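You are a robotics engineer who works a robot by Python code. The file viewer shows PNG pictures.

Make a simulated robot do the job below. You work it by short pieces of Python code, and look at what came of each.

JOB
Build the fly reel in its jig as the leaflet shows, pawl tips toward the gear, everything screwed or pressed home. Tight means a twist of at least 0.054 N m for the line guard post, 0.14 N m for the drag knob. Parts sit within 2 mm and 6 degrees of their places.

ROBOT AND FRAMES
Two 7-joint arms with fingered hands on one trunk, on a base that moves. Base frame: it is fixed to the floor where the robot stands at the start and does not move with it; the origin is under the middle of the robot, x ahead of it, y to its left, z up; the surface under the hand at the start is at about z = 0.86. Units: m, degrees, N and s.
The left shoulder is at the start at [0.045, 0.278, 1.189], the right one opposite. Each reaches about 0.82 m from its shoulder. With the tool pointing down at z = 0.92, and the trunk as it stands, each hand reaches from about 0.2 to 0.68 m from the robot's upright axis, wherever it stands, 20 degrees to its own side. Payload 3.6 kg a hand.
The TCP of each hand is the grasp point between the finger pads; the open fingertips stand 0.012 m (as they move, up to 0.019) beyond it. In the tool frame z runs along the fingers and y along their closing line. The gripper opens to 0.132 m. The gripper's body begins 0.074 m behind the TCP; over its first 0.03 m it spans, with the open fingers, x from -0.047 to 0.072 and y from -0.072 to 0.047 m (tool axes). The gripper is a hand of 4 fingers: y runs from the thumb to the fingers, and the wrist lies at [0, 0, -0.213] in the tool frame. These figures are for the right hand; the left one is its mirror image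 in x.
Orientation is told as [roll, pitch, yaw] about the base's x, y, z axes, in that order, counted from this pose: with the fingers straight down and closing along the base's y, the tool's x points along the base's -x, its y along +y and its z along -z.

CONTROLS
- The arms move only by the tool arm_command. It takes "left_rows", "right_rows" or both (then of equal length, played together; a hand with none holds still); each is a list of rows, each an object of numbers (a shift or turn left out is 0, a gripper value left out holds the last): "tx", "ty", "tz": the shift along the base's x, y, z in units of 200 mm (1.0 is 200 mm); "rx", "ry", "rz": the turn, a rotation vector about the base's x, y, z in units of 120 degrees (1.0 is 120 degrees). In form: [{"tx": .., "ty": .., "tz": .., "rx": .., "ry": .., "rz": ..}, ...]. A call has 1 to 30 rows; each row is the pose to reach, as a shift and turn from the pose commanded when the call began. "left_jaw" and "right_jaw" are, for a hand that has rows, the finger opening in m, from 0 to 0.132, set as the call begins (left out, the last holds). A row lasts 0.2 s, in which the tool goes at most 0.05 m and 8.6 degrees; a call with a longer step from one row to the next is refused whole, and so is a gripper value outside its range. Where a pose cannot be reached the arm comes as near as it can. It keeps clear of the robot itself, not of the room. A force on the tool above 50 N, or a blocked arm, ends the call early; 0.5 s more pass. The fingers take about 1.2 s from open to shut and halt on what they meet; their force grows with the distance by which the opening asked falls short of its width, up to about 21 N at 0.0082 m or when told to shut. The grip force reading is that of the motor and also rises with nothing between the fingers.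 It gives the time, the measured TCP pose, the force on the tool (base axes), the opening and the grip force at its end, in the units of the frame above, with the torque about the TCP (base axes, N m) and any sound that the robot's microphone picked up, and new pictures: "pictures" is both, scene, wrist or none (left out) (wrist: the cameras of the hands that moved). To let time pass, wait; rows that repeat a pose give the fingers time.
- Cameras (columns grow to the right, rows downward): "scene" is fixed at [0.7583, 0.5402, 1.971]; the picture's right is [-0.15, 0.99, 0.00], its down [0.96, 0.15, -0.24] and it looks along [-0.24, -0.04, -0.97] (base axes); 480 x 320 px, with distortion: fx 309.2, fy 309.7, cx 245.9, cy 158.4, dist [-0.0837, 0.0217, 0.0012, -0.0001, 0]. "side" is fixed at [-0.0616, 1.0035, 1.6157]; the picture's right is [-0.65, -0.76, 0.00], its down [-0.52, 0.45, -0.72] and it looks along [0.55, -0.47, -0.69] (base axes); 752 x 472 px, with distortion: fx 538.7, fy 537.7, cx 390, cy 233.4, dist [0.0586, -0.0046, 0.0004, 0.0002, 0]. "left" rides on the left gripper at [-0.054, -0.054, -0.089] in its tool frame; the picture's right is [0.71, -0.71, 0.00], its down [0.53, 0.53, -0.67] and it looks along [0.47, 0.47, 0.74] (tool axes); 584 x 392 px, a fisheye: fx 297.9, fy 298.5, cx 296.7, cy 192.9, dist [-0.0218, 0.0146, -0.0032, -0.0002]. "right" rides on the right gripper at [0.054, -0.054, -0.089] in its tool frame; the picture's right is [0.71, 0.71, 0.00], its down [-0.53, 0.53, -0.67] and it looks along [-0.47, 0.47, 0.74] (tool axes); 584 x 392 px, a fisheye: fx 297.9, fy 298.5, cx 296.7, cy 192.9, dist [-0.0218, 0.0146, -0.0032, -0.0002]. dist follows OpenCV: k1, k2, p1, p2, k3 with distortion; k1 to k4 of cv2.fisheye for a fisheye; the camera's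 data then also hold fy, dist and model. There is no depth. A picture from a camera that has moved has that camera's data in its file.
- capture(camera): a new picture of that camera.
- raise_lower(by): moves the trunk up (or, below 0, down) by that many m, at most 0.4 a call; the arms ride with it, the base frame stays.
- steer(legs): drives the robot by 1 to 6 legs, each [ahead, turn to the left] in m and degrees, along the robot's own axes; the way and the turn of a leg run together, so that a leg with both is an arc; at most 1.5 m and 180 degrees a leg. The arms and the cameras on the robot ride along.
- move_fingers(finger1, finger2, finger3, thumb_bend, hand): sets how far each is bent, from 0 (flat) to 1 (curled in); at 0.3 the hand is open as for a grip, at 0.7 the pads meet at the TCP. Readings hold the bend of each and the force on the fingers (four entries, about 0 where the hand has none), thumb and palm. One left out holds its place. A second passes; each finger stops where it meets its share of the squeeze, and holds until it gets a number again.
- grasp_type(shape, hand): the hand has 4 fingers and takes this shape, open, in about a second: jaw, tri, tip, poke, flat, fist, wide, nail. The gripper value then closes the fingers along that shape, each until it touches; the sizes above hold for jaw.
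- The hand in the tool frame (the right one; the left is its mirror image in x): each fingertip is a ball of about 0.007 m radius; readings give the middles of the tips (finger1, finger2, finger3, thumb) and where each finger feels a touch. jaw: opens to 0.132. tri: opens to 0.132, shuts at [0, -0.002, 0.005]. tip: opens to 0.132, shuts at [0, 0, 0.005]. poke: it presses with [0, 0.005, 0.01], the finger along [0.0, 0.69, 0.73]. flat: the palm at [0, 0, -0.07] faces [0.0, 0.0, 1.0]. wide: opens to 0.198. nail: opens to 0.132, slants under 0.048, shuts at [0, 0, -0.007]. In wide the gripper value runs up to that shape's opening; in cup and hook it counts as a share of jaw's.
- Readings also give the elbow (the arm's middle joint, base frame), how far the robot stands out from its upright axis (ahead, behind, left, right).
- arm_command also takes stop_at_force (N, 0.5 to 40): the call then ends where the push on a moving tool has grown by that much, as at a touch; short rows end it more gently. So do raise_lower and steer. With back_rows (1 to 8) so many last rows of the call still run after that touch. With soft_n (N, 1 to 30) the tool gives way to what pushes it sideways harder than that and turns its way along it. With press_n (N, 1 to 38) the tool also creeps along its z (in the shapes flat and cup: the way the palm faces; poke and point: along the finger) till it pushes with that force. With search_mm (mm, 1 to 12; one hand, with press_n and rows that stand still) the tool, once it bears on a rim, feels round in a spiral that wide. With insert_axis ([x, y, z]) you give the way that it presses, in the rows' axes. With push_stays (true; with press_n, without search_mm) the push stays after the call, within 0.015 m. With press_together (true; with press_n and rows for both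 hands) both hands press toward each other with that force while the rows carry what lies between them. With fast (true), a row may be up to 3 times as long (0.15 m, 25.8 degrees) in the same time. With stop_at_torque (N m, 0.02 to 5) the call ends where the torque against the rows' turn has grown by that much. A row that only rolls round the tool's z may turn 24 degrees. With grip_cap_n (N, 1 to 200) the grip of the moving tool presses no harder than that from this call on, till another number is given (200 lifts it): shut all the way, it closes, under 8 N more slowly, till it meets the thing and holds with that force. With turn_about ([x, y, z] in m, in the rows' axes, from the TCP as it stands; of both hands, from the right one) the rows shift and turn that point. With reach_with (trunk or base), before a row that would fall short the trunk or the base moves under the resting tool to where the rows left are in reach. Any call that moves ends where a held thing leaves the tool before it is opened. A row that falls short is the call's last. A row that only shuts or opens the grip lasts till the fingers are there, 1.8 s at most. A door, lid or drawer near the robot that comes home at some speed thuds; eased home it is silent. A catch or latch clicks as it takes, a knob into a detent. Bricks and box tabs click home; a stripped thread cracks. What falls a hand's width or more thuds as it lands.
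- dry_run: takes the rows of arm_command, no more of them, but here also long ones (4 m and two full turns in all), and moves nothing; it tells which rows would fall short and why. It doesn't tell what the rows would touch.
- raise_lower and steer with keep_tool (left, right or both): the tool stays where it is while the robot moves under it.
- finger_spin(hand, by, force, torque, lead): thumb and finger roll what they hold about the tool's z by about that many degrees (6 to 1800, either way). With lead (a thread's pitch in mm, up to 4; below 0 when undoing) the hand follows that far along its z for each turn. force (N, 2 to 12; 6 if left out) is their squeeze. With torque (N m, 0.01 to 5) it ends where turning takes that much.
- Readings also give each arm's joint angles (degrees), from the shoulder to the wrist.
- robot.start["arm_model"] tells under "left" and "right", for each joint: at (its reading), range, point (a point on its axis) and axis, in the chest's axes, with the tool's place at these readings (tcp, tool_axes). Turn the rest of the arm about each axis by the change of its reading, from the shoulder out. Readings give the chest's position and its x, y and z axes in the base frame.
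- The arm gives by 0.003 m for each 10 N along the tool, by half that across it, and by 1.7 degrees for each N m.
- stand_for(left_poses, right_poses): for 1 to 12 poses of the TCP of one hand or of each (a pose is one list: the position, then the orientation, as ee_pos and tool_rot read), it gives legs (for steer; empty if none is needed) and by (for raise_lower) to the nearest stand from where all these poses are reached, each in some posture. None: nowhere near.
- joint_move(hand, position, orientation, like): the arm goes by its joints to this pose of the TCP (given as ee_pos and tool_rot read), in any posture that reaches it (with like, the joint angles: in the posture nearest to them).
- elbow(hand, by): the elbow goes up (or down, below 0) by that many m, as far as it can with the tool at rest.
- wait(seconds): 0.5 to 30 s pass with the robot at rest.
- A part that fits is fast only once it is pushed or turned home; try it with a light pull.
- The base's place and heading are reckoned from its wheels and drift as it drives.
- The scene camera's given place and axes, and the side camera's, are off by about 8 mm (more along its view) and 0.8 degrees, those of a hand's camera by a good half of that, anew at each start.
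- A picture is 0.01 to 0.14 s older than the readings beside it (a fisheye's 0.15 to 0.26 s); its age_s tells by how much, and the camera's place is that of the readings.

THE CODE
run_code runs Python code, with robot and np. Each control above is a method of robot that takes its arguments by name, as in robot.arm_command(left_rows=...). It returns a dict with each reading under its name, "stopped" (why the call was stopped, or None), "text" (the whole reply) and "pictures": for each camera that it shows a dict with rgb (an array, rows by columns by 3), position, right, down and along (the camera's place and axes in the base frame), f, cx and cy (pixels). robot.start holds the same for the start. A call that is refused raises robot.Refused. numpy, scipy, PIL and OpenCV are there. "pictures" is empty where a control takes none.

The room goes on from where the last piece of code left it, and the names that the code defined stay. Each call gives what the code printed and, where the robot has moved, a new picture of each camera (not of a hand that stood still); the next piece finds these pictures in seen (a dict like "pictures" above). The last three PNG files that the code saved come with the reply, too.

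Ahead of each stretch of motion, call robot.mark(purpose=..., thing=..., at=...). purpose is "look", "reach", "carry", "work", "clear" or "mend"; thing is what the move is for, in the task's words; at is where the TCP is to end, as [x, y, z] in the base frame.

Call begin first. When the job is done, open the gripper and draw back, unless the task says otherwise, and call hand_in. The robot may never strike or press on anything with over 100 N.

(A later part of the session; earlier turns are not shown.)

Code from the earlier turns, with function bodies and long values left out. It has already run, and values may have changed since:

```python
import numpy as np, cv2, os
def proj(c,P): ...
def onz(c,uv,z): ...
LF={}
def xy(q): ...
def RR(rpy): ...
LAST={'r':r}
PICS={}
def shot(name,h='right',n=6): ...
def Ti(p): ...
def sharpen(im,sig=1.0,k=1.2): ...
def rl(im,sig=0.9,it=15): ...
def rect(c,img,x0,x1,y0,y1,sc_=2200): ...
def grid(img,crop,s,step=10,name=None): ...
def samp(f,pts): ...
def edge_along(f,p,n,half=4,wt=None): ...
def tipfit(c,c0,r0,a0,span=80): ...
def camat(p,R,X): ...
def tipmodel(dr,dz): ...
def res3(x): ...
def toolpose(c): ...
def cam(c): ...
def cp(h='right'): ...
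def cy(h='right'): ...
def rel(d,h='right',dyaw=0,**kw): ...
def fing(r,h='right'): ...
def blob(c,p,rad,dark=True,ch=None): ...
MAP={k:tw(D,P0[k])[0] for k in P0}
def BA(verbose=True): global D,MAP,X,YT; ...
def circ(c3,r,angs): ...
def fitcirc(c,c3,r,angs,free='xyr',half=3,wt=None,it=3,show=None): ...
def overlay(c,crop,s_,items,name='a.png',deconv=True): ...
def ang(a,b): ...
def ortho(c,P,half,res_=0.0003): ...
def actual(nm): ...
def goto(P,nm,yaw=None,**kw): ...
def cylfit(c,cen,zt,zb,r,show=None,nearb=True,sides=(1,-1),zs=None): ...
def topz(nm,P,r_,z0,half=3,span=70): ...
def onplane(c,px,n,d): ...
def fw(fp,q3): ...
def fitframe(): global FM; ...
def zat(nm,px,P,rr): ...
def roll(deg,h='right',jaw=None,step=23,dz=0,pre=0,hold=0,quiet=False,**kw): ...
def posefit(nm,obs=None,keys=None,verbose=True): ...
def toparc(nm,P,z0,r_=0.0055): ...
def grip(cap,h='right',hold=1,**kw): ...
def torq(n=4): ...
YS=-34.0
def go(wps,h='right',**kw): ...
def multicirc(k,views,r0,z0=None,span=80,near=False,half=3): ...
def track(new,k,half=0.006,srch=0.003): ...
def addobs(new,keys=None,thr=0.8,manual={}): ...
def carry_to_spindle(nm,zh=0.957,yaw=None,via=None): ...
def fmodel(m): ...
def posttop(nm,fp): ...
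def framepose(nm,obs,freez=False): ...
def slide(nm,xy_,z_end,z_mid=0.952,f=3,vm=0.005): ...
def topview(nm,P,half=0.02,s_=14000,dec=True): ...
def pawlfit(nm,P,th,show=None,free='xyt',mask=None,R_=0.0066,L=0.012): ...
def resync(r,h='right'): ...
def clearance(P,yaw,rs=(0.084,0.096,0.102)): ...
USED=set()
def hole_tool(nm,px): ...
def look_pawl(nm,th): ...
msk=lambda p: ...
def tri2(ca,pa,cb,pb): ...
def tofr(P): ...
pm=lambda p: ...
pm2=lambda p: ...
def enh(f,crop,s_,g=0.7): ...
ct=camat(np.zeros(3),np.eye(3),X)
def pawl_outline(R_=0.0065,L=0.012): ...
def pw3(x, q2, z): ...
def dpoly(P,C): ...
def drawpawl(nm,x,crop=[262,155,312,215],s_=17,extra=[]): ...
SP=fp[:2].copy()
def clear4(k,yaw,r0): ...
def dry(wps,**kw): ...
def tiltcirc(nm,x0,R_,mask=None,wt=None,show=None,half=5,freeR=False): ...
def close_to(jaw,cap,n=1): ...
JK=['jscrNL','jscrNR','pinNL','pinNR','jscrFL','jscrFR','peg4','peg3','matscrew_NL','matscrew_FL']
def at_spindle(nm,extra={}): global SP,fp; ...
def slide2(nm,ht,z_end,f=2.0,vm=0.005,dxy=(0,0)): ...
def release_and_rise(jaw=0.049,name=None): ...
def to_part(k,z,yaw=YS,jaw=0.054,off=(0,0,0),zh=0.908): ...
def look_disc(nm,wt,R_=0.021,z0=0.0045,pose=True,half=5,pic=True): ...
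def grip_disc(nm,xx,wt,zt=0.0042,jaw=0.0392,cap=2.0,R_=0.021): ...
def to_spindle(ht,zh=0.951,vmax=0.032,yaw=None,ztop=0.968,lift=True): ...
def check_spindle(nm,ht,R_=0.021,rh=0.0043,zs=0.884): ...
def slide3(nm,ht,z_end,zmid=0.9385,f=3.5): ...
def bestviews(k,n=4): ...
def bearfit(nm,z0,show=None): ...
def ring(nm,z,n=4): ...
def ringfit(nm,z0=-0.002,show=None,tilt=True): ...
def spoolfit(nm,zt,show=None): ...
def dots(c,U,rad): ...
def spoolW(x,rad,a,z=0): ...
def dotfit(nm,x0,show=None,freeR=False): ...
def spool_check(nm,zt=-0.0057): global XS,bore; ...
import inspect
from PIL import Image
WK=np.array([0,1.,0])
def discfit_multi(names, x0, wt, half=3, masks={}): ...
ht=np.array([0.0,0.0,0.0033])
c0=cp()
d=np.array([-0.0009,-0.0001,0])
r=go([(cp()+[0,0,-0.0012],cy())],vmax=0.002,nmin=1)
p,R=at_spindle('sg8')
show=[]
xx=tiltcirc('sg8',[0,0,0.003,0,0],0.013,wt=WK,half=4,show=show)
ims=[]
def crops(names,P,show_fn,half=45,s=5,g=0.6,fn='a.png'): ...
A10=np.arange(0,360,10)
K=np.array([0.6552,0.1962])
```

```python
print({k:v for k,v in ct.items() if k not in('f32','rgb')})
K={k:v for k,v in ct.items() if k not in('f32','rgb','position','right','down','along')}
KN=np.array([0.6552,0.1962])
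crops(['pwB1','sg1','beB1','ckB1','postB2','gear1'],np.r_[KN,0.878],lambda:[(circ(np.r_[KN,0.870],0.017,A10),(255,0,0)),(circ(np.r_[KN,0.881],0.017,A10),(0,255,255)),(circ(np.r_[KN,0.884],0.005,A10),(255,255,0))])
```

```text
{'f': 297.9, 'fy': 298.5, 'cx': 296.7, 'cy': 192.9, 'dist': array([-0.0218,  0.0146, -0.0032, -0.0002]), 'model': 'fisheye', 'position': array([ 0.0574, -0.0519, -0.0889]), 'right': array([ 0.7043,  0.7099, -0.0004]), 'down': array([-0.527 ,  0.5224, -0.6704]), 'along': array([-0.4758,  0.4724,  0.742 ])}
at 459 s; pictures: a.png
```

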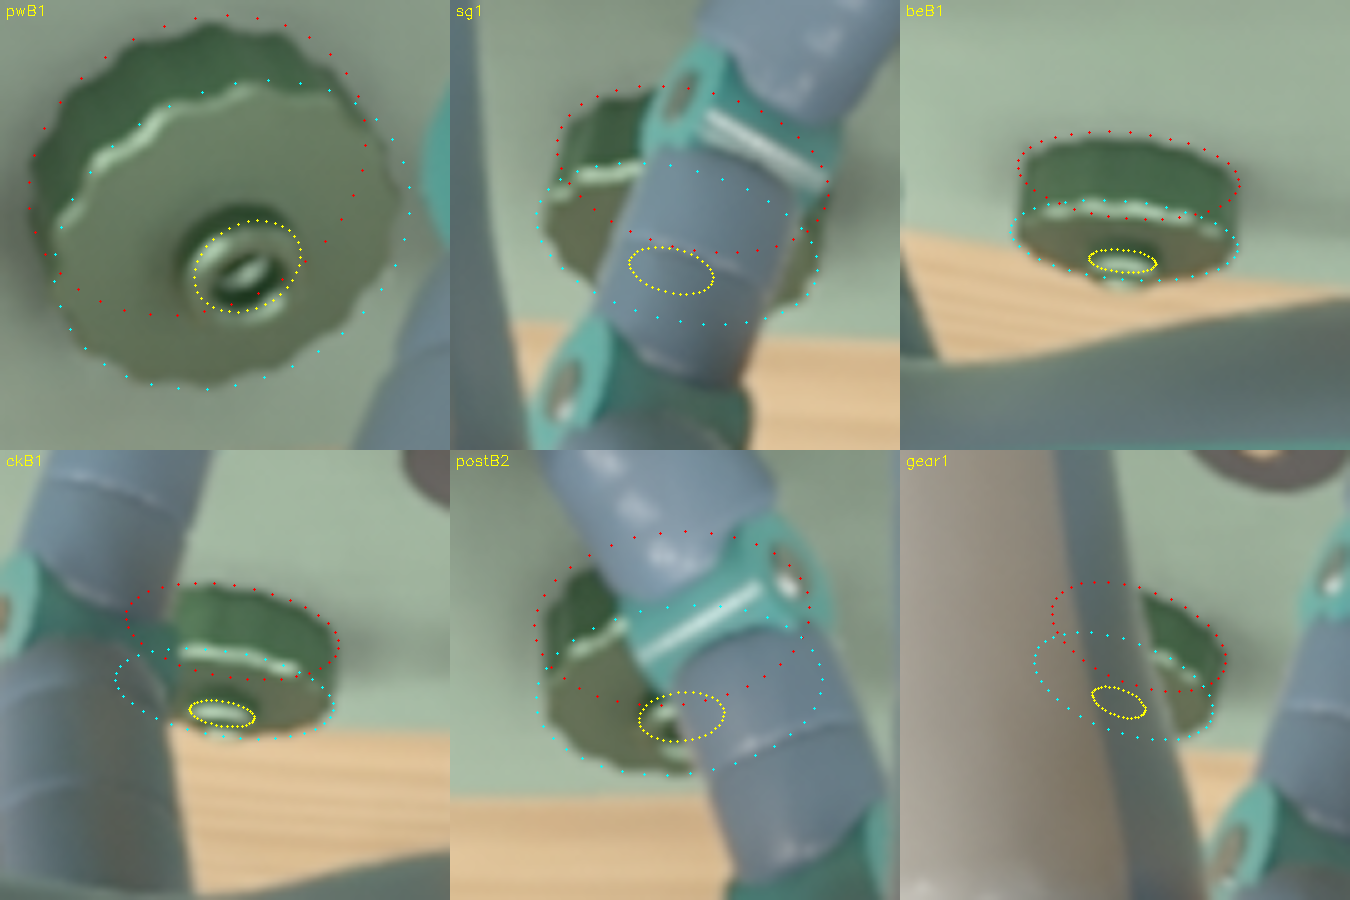

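```python
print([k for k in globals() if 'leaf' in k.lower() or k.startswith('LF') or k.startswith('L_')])
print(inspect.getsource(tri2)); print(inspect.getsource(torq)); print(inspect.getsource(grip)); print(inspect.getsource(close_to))
sc=seen['scene']; sd=seen['side']
im=cv2.resize(sc['rgb'][120:230,225:335],None,fx=8,fy=8,interpolation=cv2.INTER_CUBIC); Image.fromarray(im).save('a.png')
Image.fromarray(cv2.resize(PICS['sg5']['f32'].clip(0,255).astype(np.uint8),None,fx=2,fy=2,interpolation=cv2.INTER_CUBIC)).save('b.png')
Image.fromarray(cv2.resize(PICS['sp5']['f32'].clip(0,255).astype(np.uint8),None,fx=2,fy=2,interpolation=cv2.INTER_CUBIC)).save('c.png')
print(PICS['sp5']['ee'],PICS['sp5']['rot'])
```

```text
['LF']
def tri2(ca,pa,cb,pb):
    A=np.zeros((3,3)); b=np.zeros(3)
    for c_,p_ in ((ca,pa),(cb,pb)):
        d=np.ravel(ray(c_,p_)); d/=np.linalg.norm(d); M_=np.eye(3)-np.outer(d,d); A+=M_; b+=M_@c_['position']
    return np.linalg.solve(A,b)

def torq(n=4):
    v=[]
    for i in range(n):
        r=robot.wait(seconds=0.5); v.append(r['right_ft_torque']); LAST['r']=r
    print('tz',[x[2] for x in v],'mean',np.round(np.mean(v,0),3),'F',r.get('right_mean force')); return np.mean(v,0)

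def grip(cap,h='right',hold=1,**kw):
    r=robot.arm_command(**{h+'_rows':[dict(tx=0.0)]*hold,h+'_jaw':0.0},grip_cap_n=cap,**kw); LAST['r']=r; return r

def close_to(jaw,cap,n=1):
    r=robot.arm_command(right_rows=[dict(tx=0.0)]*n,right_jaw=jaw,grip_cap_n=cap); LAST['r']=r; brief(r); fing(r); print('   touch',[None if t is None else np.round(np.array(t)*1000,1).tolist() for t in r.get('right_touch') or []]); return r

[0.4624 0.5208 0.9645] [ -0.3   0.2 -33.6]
at 459 s; pictures: a.png, b.png, c.png
```

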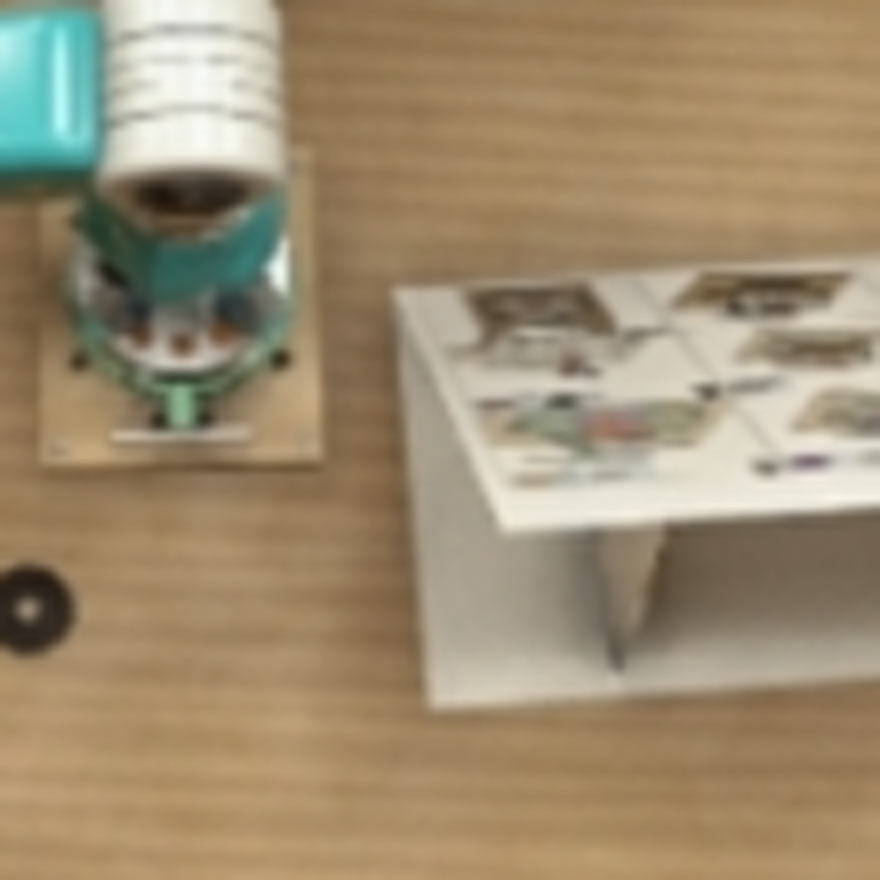

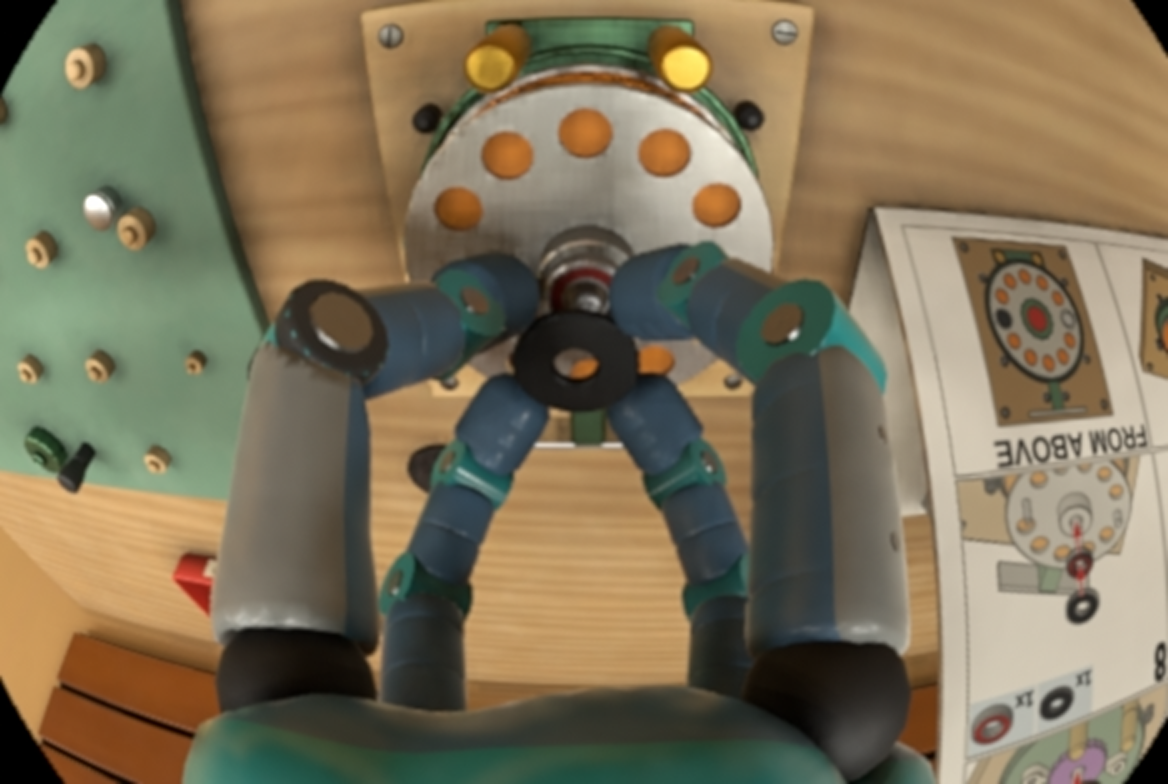

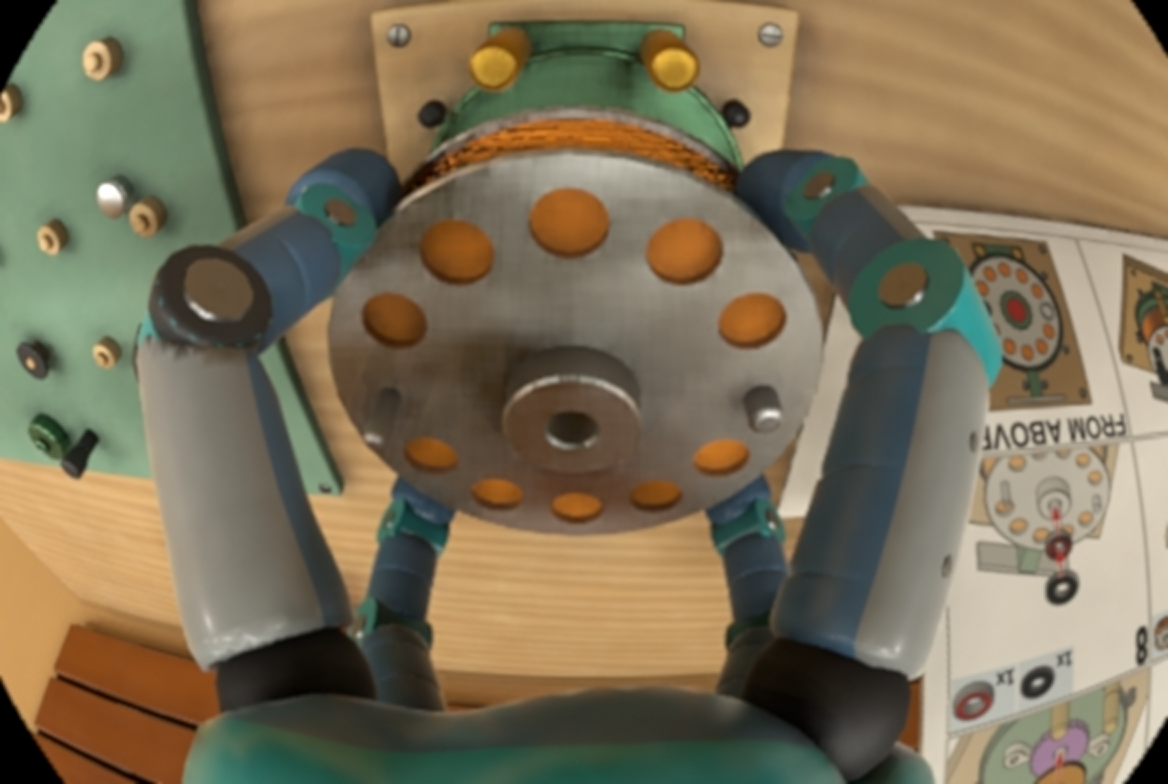

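```python
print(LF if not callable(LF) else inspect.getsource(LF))
c=cam('sg5'); A_=onz(c,[437.5,104],0.862); print(A_)
T_=tri2(sc,[225+503/8-0.5,120+530/8-0.5],sd,[283,129]); print(T_, onz(sc,[225+393/8-0.5,120+289/8-0.5],0.862))
# refine the top with the wrist picture: edge plane
pts=[[446,150],[458,200],[467,250],[470,330]]
A_=np.ravel(A_)
for t in np.linspace(0,1,11):
    Pq=A_+(T_-A_)*t; print(np.round(Pq,3),round(np.linalg.norm(Pq[:2]-SP),3),np.round(proj(c,Pq)[0]))
```

```text
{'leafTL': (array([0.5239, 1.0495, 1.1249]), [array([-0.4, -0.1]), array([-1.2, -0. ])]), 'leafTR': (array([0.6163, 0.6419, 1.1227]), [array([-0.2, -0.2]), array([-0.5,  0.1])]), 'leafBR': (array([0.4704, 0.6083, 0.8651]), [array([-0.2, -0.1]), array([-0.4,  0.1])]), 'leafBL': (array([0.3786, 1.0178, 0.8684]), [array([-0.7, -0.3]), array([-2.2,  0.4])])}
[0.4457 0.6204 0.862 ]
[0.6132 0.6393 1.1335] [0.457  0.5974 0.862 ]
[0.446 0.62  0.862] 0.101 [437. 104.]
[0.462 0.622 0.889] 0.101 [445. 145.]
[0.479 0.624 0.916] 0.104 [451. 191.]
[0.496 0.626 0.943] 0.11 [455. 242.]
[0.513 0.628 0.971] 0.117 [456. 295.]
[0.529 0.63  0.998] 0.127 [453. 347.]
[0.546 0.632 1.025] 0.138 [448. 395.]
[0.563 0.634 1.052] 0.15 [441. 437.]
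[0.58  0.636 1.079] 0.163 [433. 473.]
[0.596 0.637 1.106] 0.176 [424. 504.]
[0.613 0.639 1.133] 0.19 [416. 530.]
at 459 s; pictures: none, as the robot has not moved
```

```python
THING='drag knob'
MAP['knob']=np.array([0.6549,0.1959,0.8845])
P=np.r_[MAP['knob'][:2],0.8850]
robot.mark(purpose='reach',thing=THING,at=[float(v) for v in P])
p0=cp(); u=(P-p0)*[1,1,0]; L=np.linalg.norm(u); u/=L
go([(np.r_[p0[:2],0.944],YS),(np.r_[p0[:2],0.956],YS),(np.r_[(p0+u*0.04)[:2],0.966],YS),(np.r_[(p0+u*L*0.5)[:2],0.958],YS),(np.r_[(P-u*0.04)[:2],0.932],YS),(np.r_[P[:2],0.912],YS)],quiet=True,jaw=0.046,grip_cap_n=200)
r=go([(P,YS)],vmax=0.009,hold=2); fing(r)
q=shot('kn1',n=6); posefit('kn1')
def knobview(nm,x,crop=(220,110,360,240)):
    overlay(cam(nm),np.array(crop),7,[(proj(ct,circ(x,0.0165,A10)),proj(ct,circ(x-[0,0,0.004],0.005,A10)),proj(ct,circ(x+[0,0,0.012],0.0165,A10)))])
p,R=PICS['kn1']['pose']; xk=R.T@(np.r_[MAP['knob'][:2],0.882]-p); print(xk*1000); knobview('kn1',xk)
```

```text
463.1 | None | [0.6557, 0.1942, 0.8852] | [-0.3, -0.1, -34.2] | [-0.8, -1.3, 0.2] | [-0.01, 0.01, -0.01] | 0.0466 | 0.1
   meas-cmd mm [ 0.8 -1.7  0.2] elbow [0.4253, 0.0712, 1.2225] q [24.9, 75.4, -49.0, 87.5, 77.9, -65.3, -21.4]
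    ["right joints allow a turn about the tool's z of: [290.0, -150.0]"]
   tips [[30.2, -0.6, 5.2], [-0.2, 29.0, 4.3], [-30.6, -0.2, 4.4], [-0.6, -29.1, 5.7]] F [0.0, 0.0, 0.1, 0.1, 0.0, 0.0] bend [0.56, 0.57, 0.56, 0.56]
kn1 pose [0.6556 0.1946 0.8847] [ -0.21  -0.06 -34.13] dp [ 0.4  0.2 -0.5] n 2 err {'matscrew_FR': 0.2, 'peg4': 0.1}
[1.3356 0.6893 2.6807]
at 463 s; pictures: scene, right, side, a.png
```

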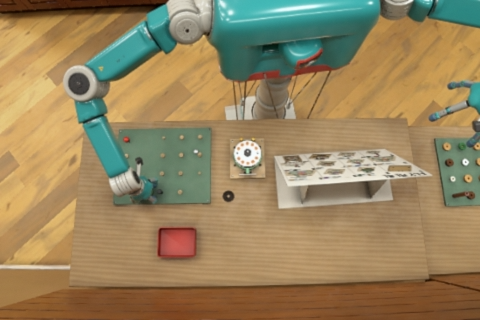

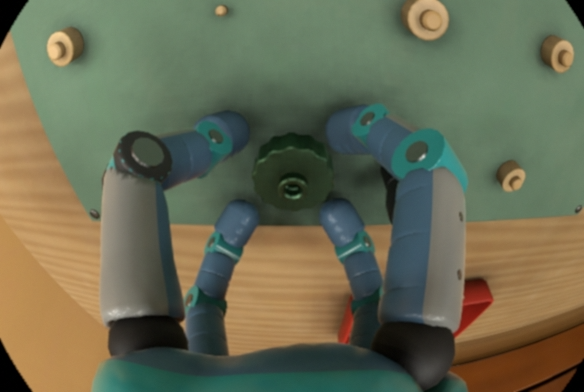

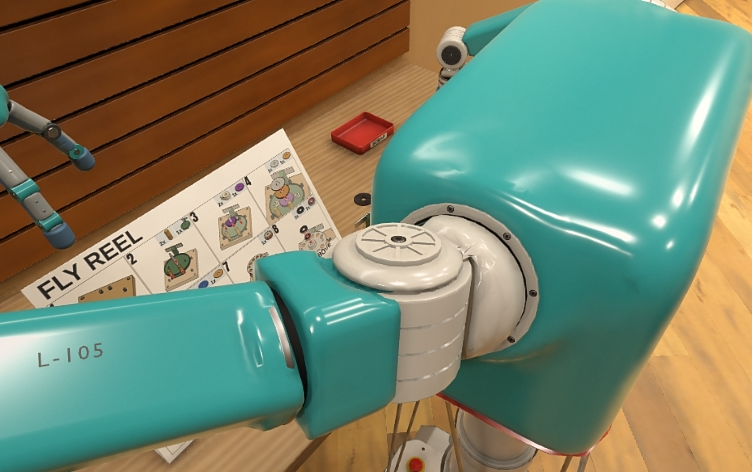

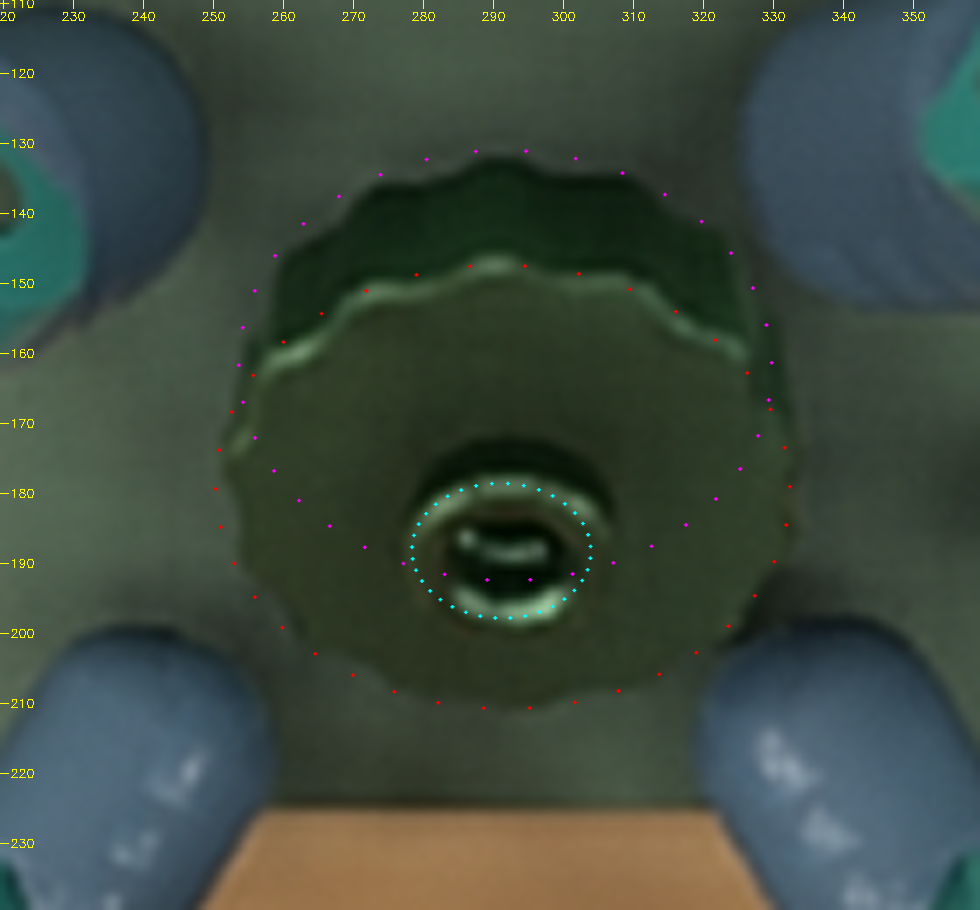

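```python
d=RR([0,0,cy()])@np.array([0.0012,0.0005,0.0012])
r=go([(cp()+d,cy())],vmax=0.003,hold=1,quiet=True)
r=close_to(0.0,5,n=2)
q=shot('kn2',n=6); knobview('kn2',np.array([0,0,0.0015]))
```

```text
465.5 | None | [0.6547, 0.1959, 0.884] | [-0.3, -0.1, -34.2] | [0.1, -0.5, -0.6] | [0.0, 0.02, 0.01] | 0.0308 | 5.7
   tips [[21.8, -0.2, 4.8], [0.1, 23.8, 5.8], [-21.5, -0.2, 3.9], [0.3, -20.9, 4.8]] F [3.6, 4.3, 3.5, 0.1, 4.6, 0.0] bend [0.61, 0.6, 0.61, 0.61]
   touch [[17.5, -1.6, 5.2], [1.2, 17.8, 5.4], [-17.1, 1.0, 5.4], [-1.4, -16.5, 4.8]]
at 466 s; pictures: scene, right, side, a.png
```

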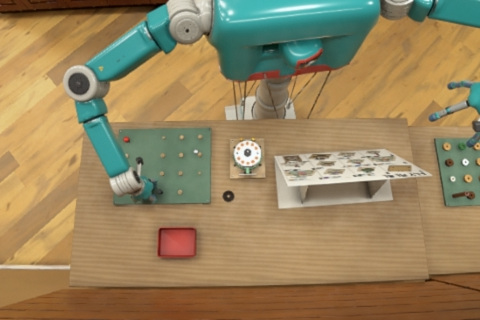

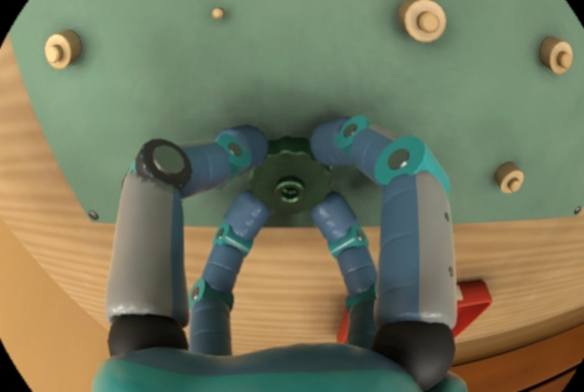

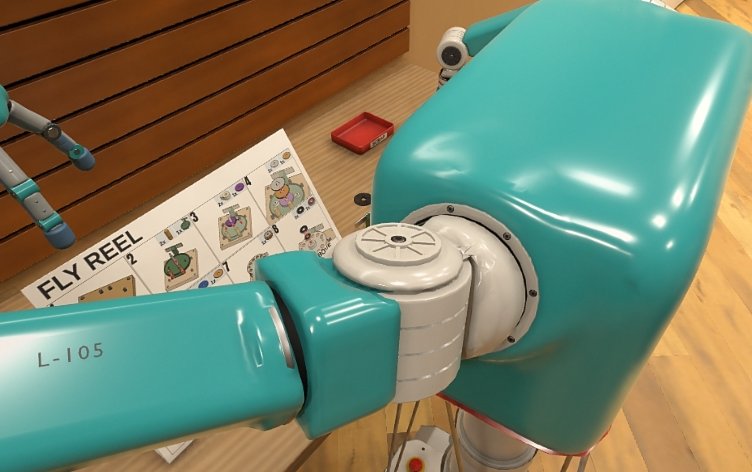

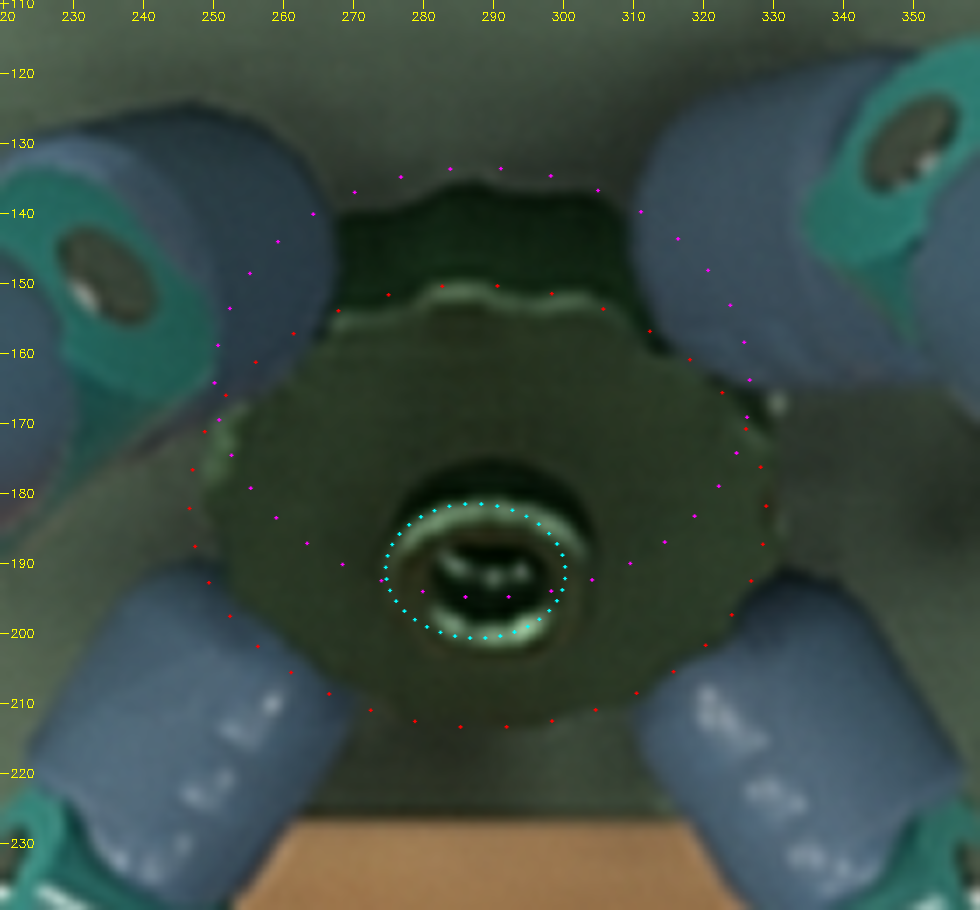

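```python
USED.add('knob')
ht=np.array([0.0002,0.0009,0.0137])
e=np.r_[SP-(RR([0,0,YS])@ht)[:2],0.9605]
robot.mark(purpose='carry',thing=THING,at=[float(e[0]),float(e[1]),0.954])
p0=cp(); u=(e-p0)*[1,1,0]; L=np.linalg.norm(u); u/=L
go([(p0+[0,0,0.012],YS)],vmax=0.008,quiet=True)
r=go([(p0+[0,0,0.032],YS),(np.r_[(p0+u*0.04)[:2],0.94],YS),(np.r_[(p0+u*L*0.5)[:2],0.968],YS),(np.r_[(e-u*0.05)[:2],0.978],YS),(np.r_[(e-u*0.003)[:2],0.974],YS),(np.r_[e[:2],0.967],YS),(e,YS)],vmax=0.035,hold=2); fing(r)
p,R=at_spindle('kn3'); print('hole - spindle',np.round((p+R@ht-np.r_[SP,0.9407])*1000,2),'actual-cmd',np.round((p-cp())*1000,2))
knobview('kn3',np.array([0.0002,0.0009,0.0017]))
```

```text
469.7 | None | [0.4637, 0.5205, 0.9608] | [-0.3, -0.1, -34.3] | [-0.3, -0.9, -0.5] | [0.03, 0.03, 0.01] | 0.0305 | 5.2
   meas-cmd mm [0.3 0.  0.3] elbow [0.5058, 0.2367, 1.14] q [43.4, 41.1, -61.8, 126.5, 58.2, -99.7, 46.9]
    ["right joints allow a turn about the tool's z of: [130.0, -240.0]"]
   tips [[21.8, -0.2, 4.8], [0.1, 23.8, 5.8], [-21.5, -0.2, 3.9], [0.3, -20.9, 4.8]] F [3.1, 4.3, 3.0, 0.0, 4.8, 0.0] bend [0.61, 0.6, 0.61, 0.62]
kn3 pose [0.4636 0.5204 0.9597] [ -0.2   -0.07 -34.22] dp [ 0.  -0.2 -0.5] n 7 err {'jscrNL': 0.2, 'jscrNR': 0.3, 'pinNL': 0.3, 'pinNR': 0.4, 'jscrFL': 0.3, 'peg4': 0.3, 'peg3': 0.9}
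frame [0.4638 0.5212] 10.17 postz 0.9117 [ 0.4  0.  -0.4 -0. ]
hole - spindle [0.15 0.05 5.25] actual-cmd [ 0.19 -0.03 -0.85]
at 470 s; pictures: scene, right, side, a.png
```

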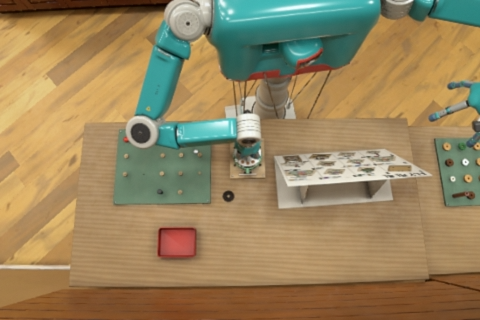

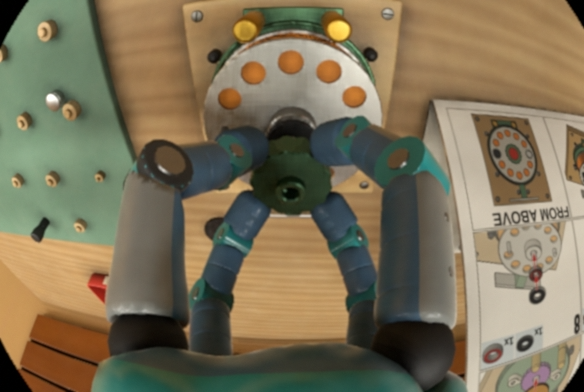

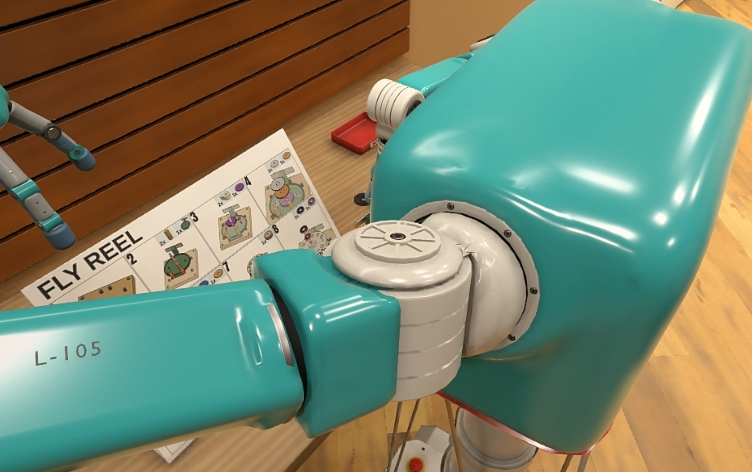

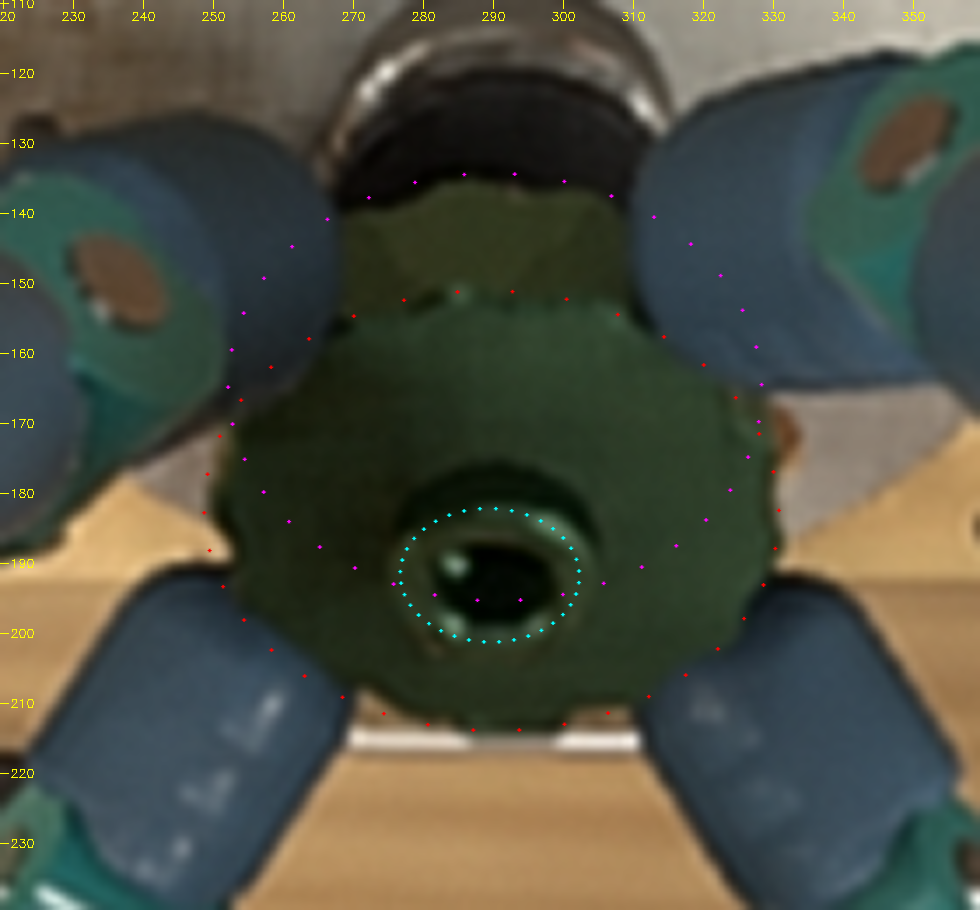

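```python
c0=cp()
r=go([(c0+[0,0,-0.0195],YS)],vmax=0.002,stop_at_force=3); fing(r)
p,R=at_spindle('kn4'); print('hole - spindle',np.round((p+R@ht-np.r_[SP,0.9407])*1000,2),'actual-cmd',np.round((p-cp())*1000,2))
knobview('kn4',np.array([0.0002,0.0009,0.0017]))
```

```text
471.9 | stopped in row 9 (right hand): the force on the tool changed by as much as was asked; the commanded pose now lies on the row's line, as far along as the tool got | [0.4632, 0.52, 0.9489] | [-0.3, -0.1, -34.2] | [-1.0, -1.7, 3.5] | [-0.01, 0.01, -0.03] | 0.0299 | 4.8
   meas-cmd mm [-0.2 -0.5  7.9] elbow [0.4998, 0.2342, 1.1391] q [42.5, 41.0, -62.8, 125.3, 56.6, -98.3, 45.9]
    ["right joints allow a turn about the tool's z of: [140.0, -270.0]", "stopped in row 9 (right hand): the force on the tool changed by as much as was asked; the commanded pose now lies on the row's line, as far along as the tool got"]
   tips [[21.8, -0.2, 4.8], [0.1, 23.8, 5.8], [-20.1, -0.2, 4.7], [0.3, -20.9, 4.8]] F [3.2, 5.4, 2.9, 0.0, 6.3, 0.0] bend [0.61, 0.61, 0.61, 0.61]
kn4 pose [0.4638 0.5203 0.9477] [ -0.13  -0.01 -34.18] dp [ 0.4 -0.1 -1.1] n 8 err {'jscrNL': 0.4, 'jscrNR': 0.4, 'pinNL': 0.4, 'pinNR': 0.3, 'jscrFL': 0.4, 'jscrFR': 0.4, 'peg4': 0.5, 'peg3': 0.7}
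frame [0.4646 0.5213] 10.31 postz 0.9117 [ 0.4 -0.  -0.4 -0. ]
hole - spindle [-0.42 -0.19 -6.69] actual-cmd [ 0.61  0.26 -1.19]
at 472 s; pictures: scene, right, side, a.png
```

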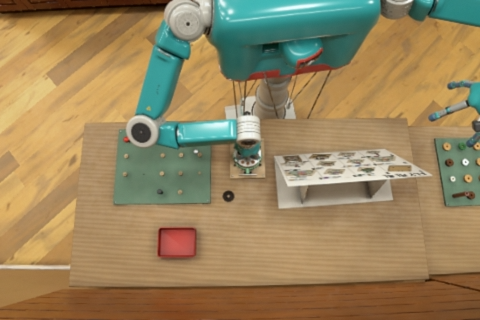

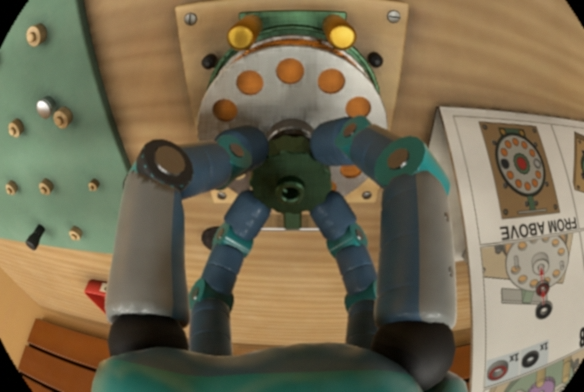

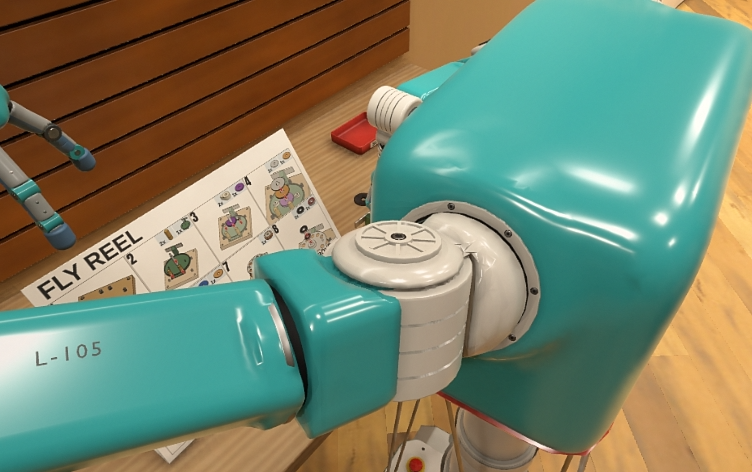

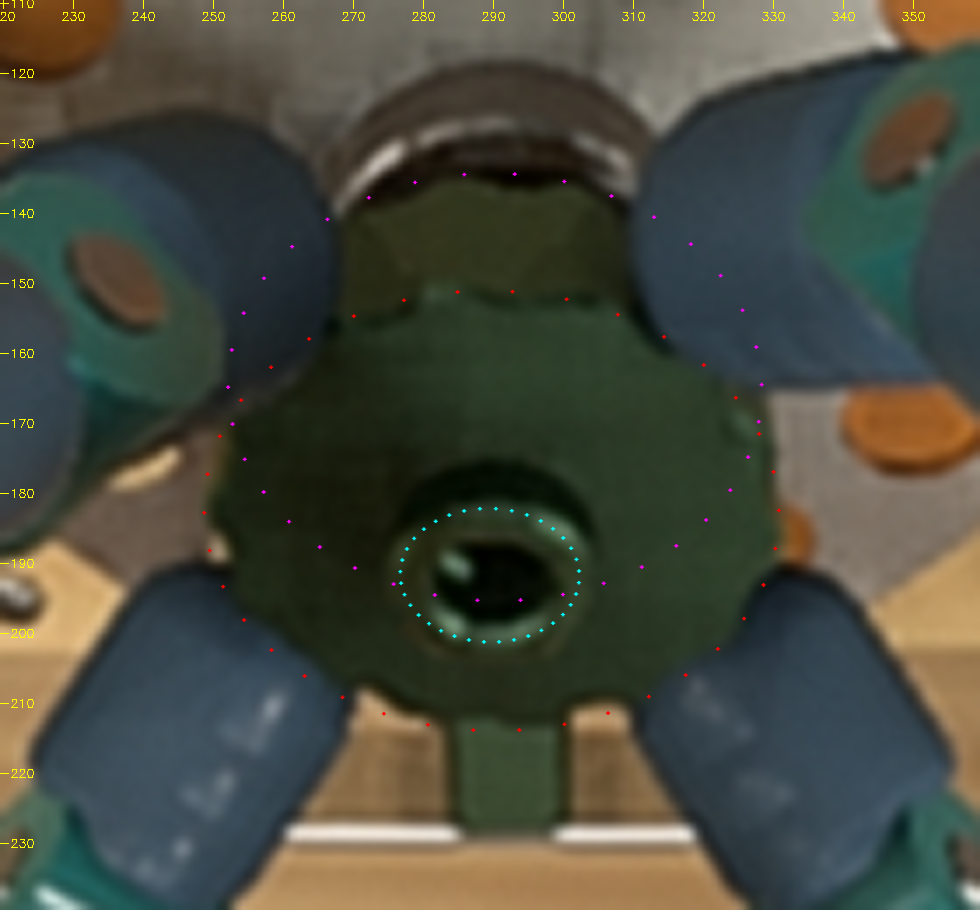

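```python
robot.mark(purpose='work',thing=THING,at=[0.4646,0.5213,0.942])
z0=LAST['r']['right_ee_pos'][2]
ta=(RR([0,0,cy()])@np.array([0.0002,0.0009,0])).tolist()
try:
    r=roll(-128,step=22,press_n=3,stop_at_torque=0.1,turn_about=ta)
except robot.Refused as e:
    print('refused',e)
print(LAST['r']['text'])
```

```text
473.7 | None | [0.4641, 0.5235, 0.947] | [-0.1, 0.0, -162.6] | [-0.1, 0.4, 3.7] | [-0.01, 0.0, 0.02] | 0.0299 | 5.1
   yaw -162.0 q [24.5, 26.8, -42.9, 124.3, 41.2, -116.5, 157.2] F [3.2, 5.4, 2.7, 0.1, 5.8, 0.0] ["right joints allow a turn about the tool's z of: [10.0, -360.0]"]
time: 473.7
left_ee_pos: [0.381, 1.0236, 1.3066]
left_tool_rot: [-0.1, 0.0, 18.2]
left_contact_force: [-0.3, -0.8, 0.5]
left_ft_torque: [-0.02, -0.01, -0.03]
left_finger_gap: 0.1321
left_finger_force: 0.0
left_shape: jaw
left_bend: [0.3, 0.3, 0.3, 0.3]
left_finger forces: [0.0, 0.1, 0.0, 0.0, 0.0, 0.0]
left_fingertips: [[-0.0733, -0.0007, 0.0046], [0.0005, 0.0725, 0.0056], [0.0723, 0.0004, 0.005], [-0.0005, -0.0729, 0.0058]]
left_joint angles: [83.0, 80.6, -46.8, 107.5, -68.0, 113.0, -37.9]
left_elbow: [0.1508, 1.1476, 1.3975]
right_ee_pos: [0.4641, 0.5235, 0.947]
right_tool_rot: [-0.1, 0.0, -162.6]
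right_contact_force: [-0.1, 0.4, 3.7]
right_ft_torque: [-0.01, 0.0, 0.02]
right_finger_gap: 0.0299
right_finger_force: 5.1
right_shape: jaw
right_bend: [0.61, 0.61, 0.62, 0.61]
right_finger forces: [3.2, 5.4, 2.7, 0.1, 5.8, 0.0]
right_fingertips: [[0.0218, -0.0002, 0.0048], [0.0002, 0.0216, 0.0057], [-0.0215, 0.0, 0.004], [0.0003, -0.0209, 0.0048]]
right_touch: [[0.0168, -0.0009, 0.0048], [0.002, 0.0182, 0.0044], [-0.0161, 0.0013, 0.0038], [-0.0014, -0.015, 0.0047]]
right_joint angles: [24.5, 26.8, -42.9, 124.3, 41.2, -116.5, 157.2]
right_elbow: [0.4211, 0.2572, 1.0527]
right joints allow a turn about the tool's z of: [10.0, -360.0]
trunk travel left (down, up): [-0.579, 0.097]
robot x, y, heading: [0.1293, 0.5742, 18.3]
stands out: [0.463, 0.25, 0.603, 0.466]
chest position: [0.13, 0.5758, 1.3007]
chest axes: [[0.9488, 0.3159, -0.0031], [-0.3159, 0.9488, -0.0001], [0.0029, 0.0011, 1.0]]
at 474 s; pictures: scene, right, side
```

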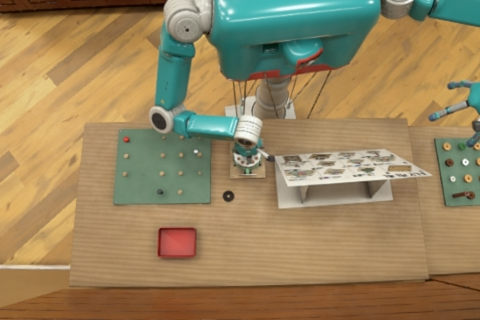

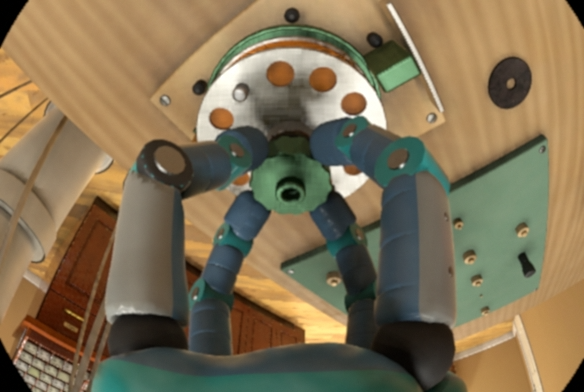

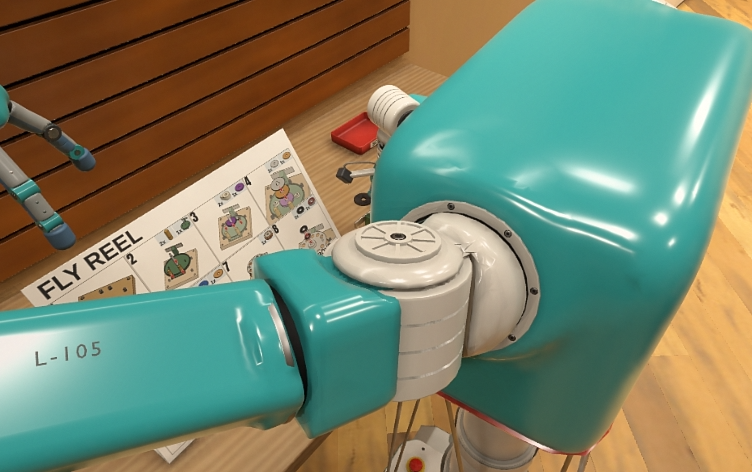

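```python
resync(LAST['r']); print(cp(),cy())
q=shot('kn5',n=6); posefit('kn5',keys=JK+['pinFL','pinFR','blackw'])
knobview('kn5',np.array([0.0002,0.0009,0.0017]))
c=cam('kn5'); overlay(c,np.array([120,0,560,300]),3,[(proj(c,[MAP[k] for k in MAP]),proj(c,circ(np.r_[0.4646,0.5214,0.9106],0.0485,A10)))],name='b.png')
```

```text
[0.4641 0.5235 0.947 ] -162.6
kn5 pose [0.464  0.5229 0.9474] [  -0.12   -0.01 -162.59] dp [0. 0. 0.] n 0 err {}
at 474 s; pictures: a.png, b.png
```

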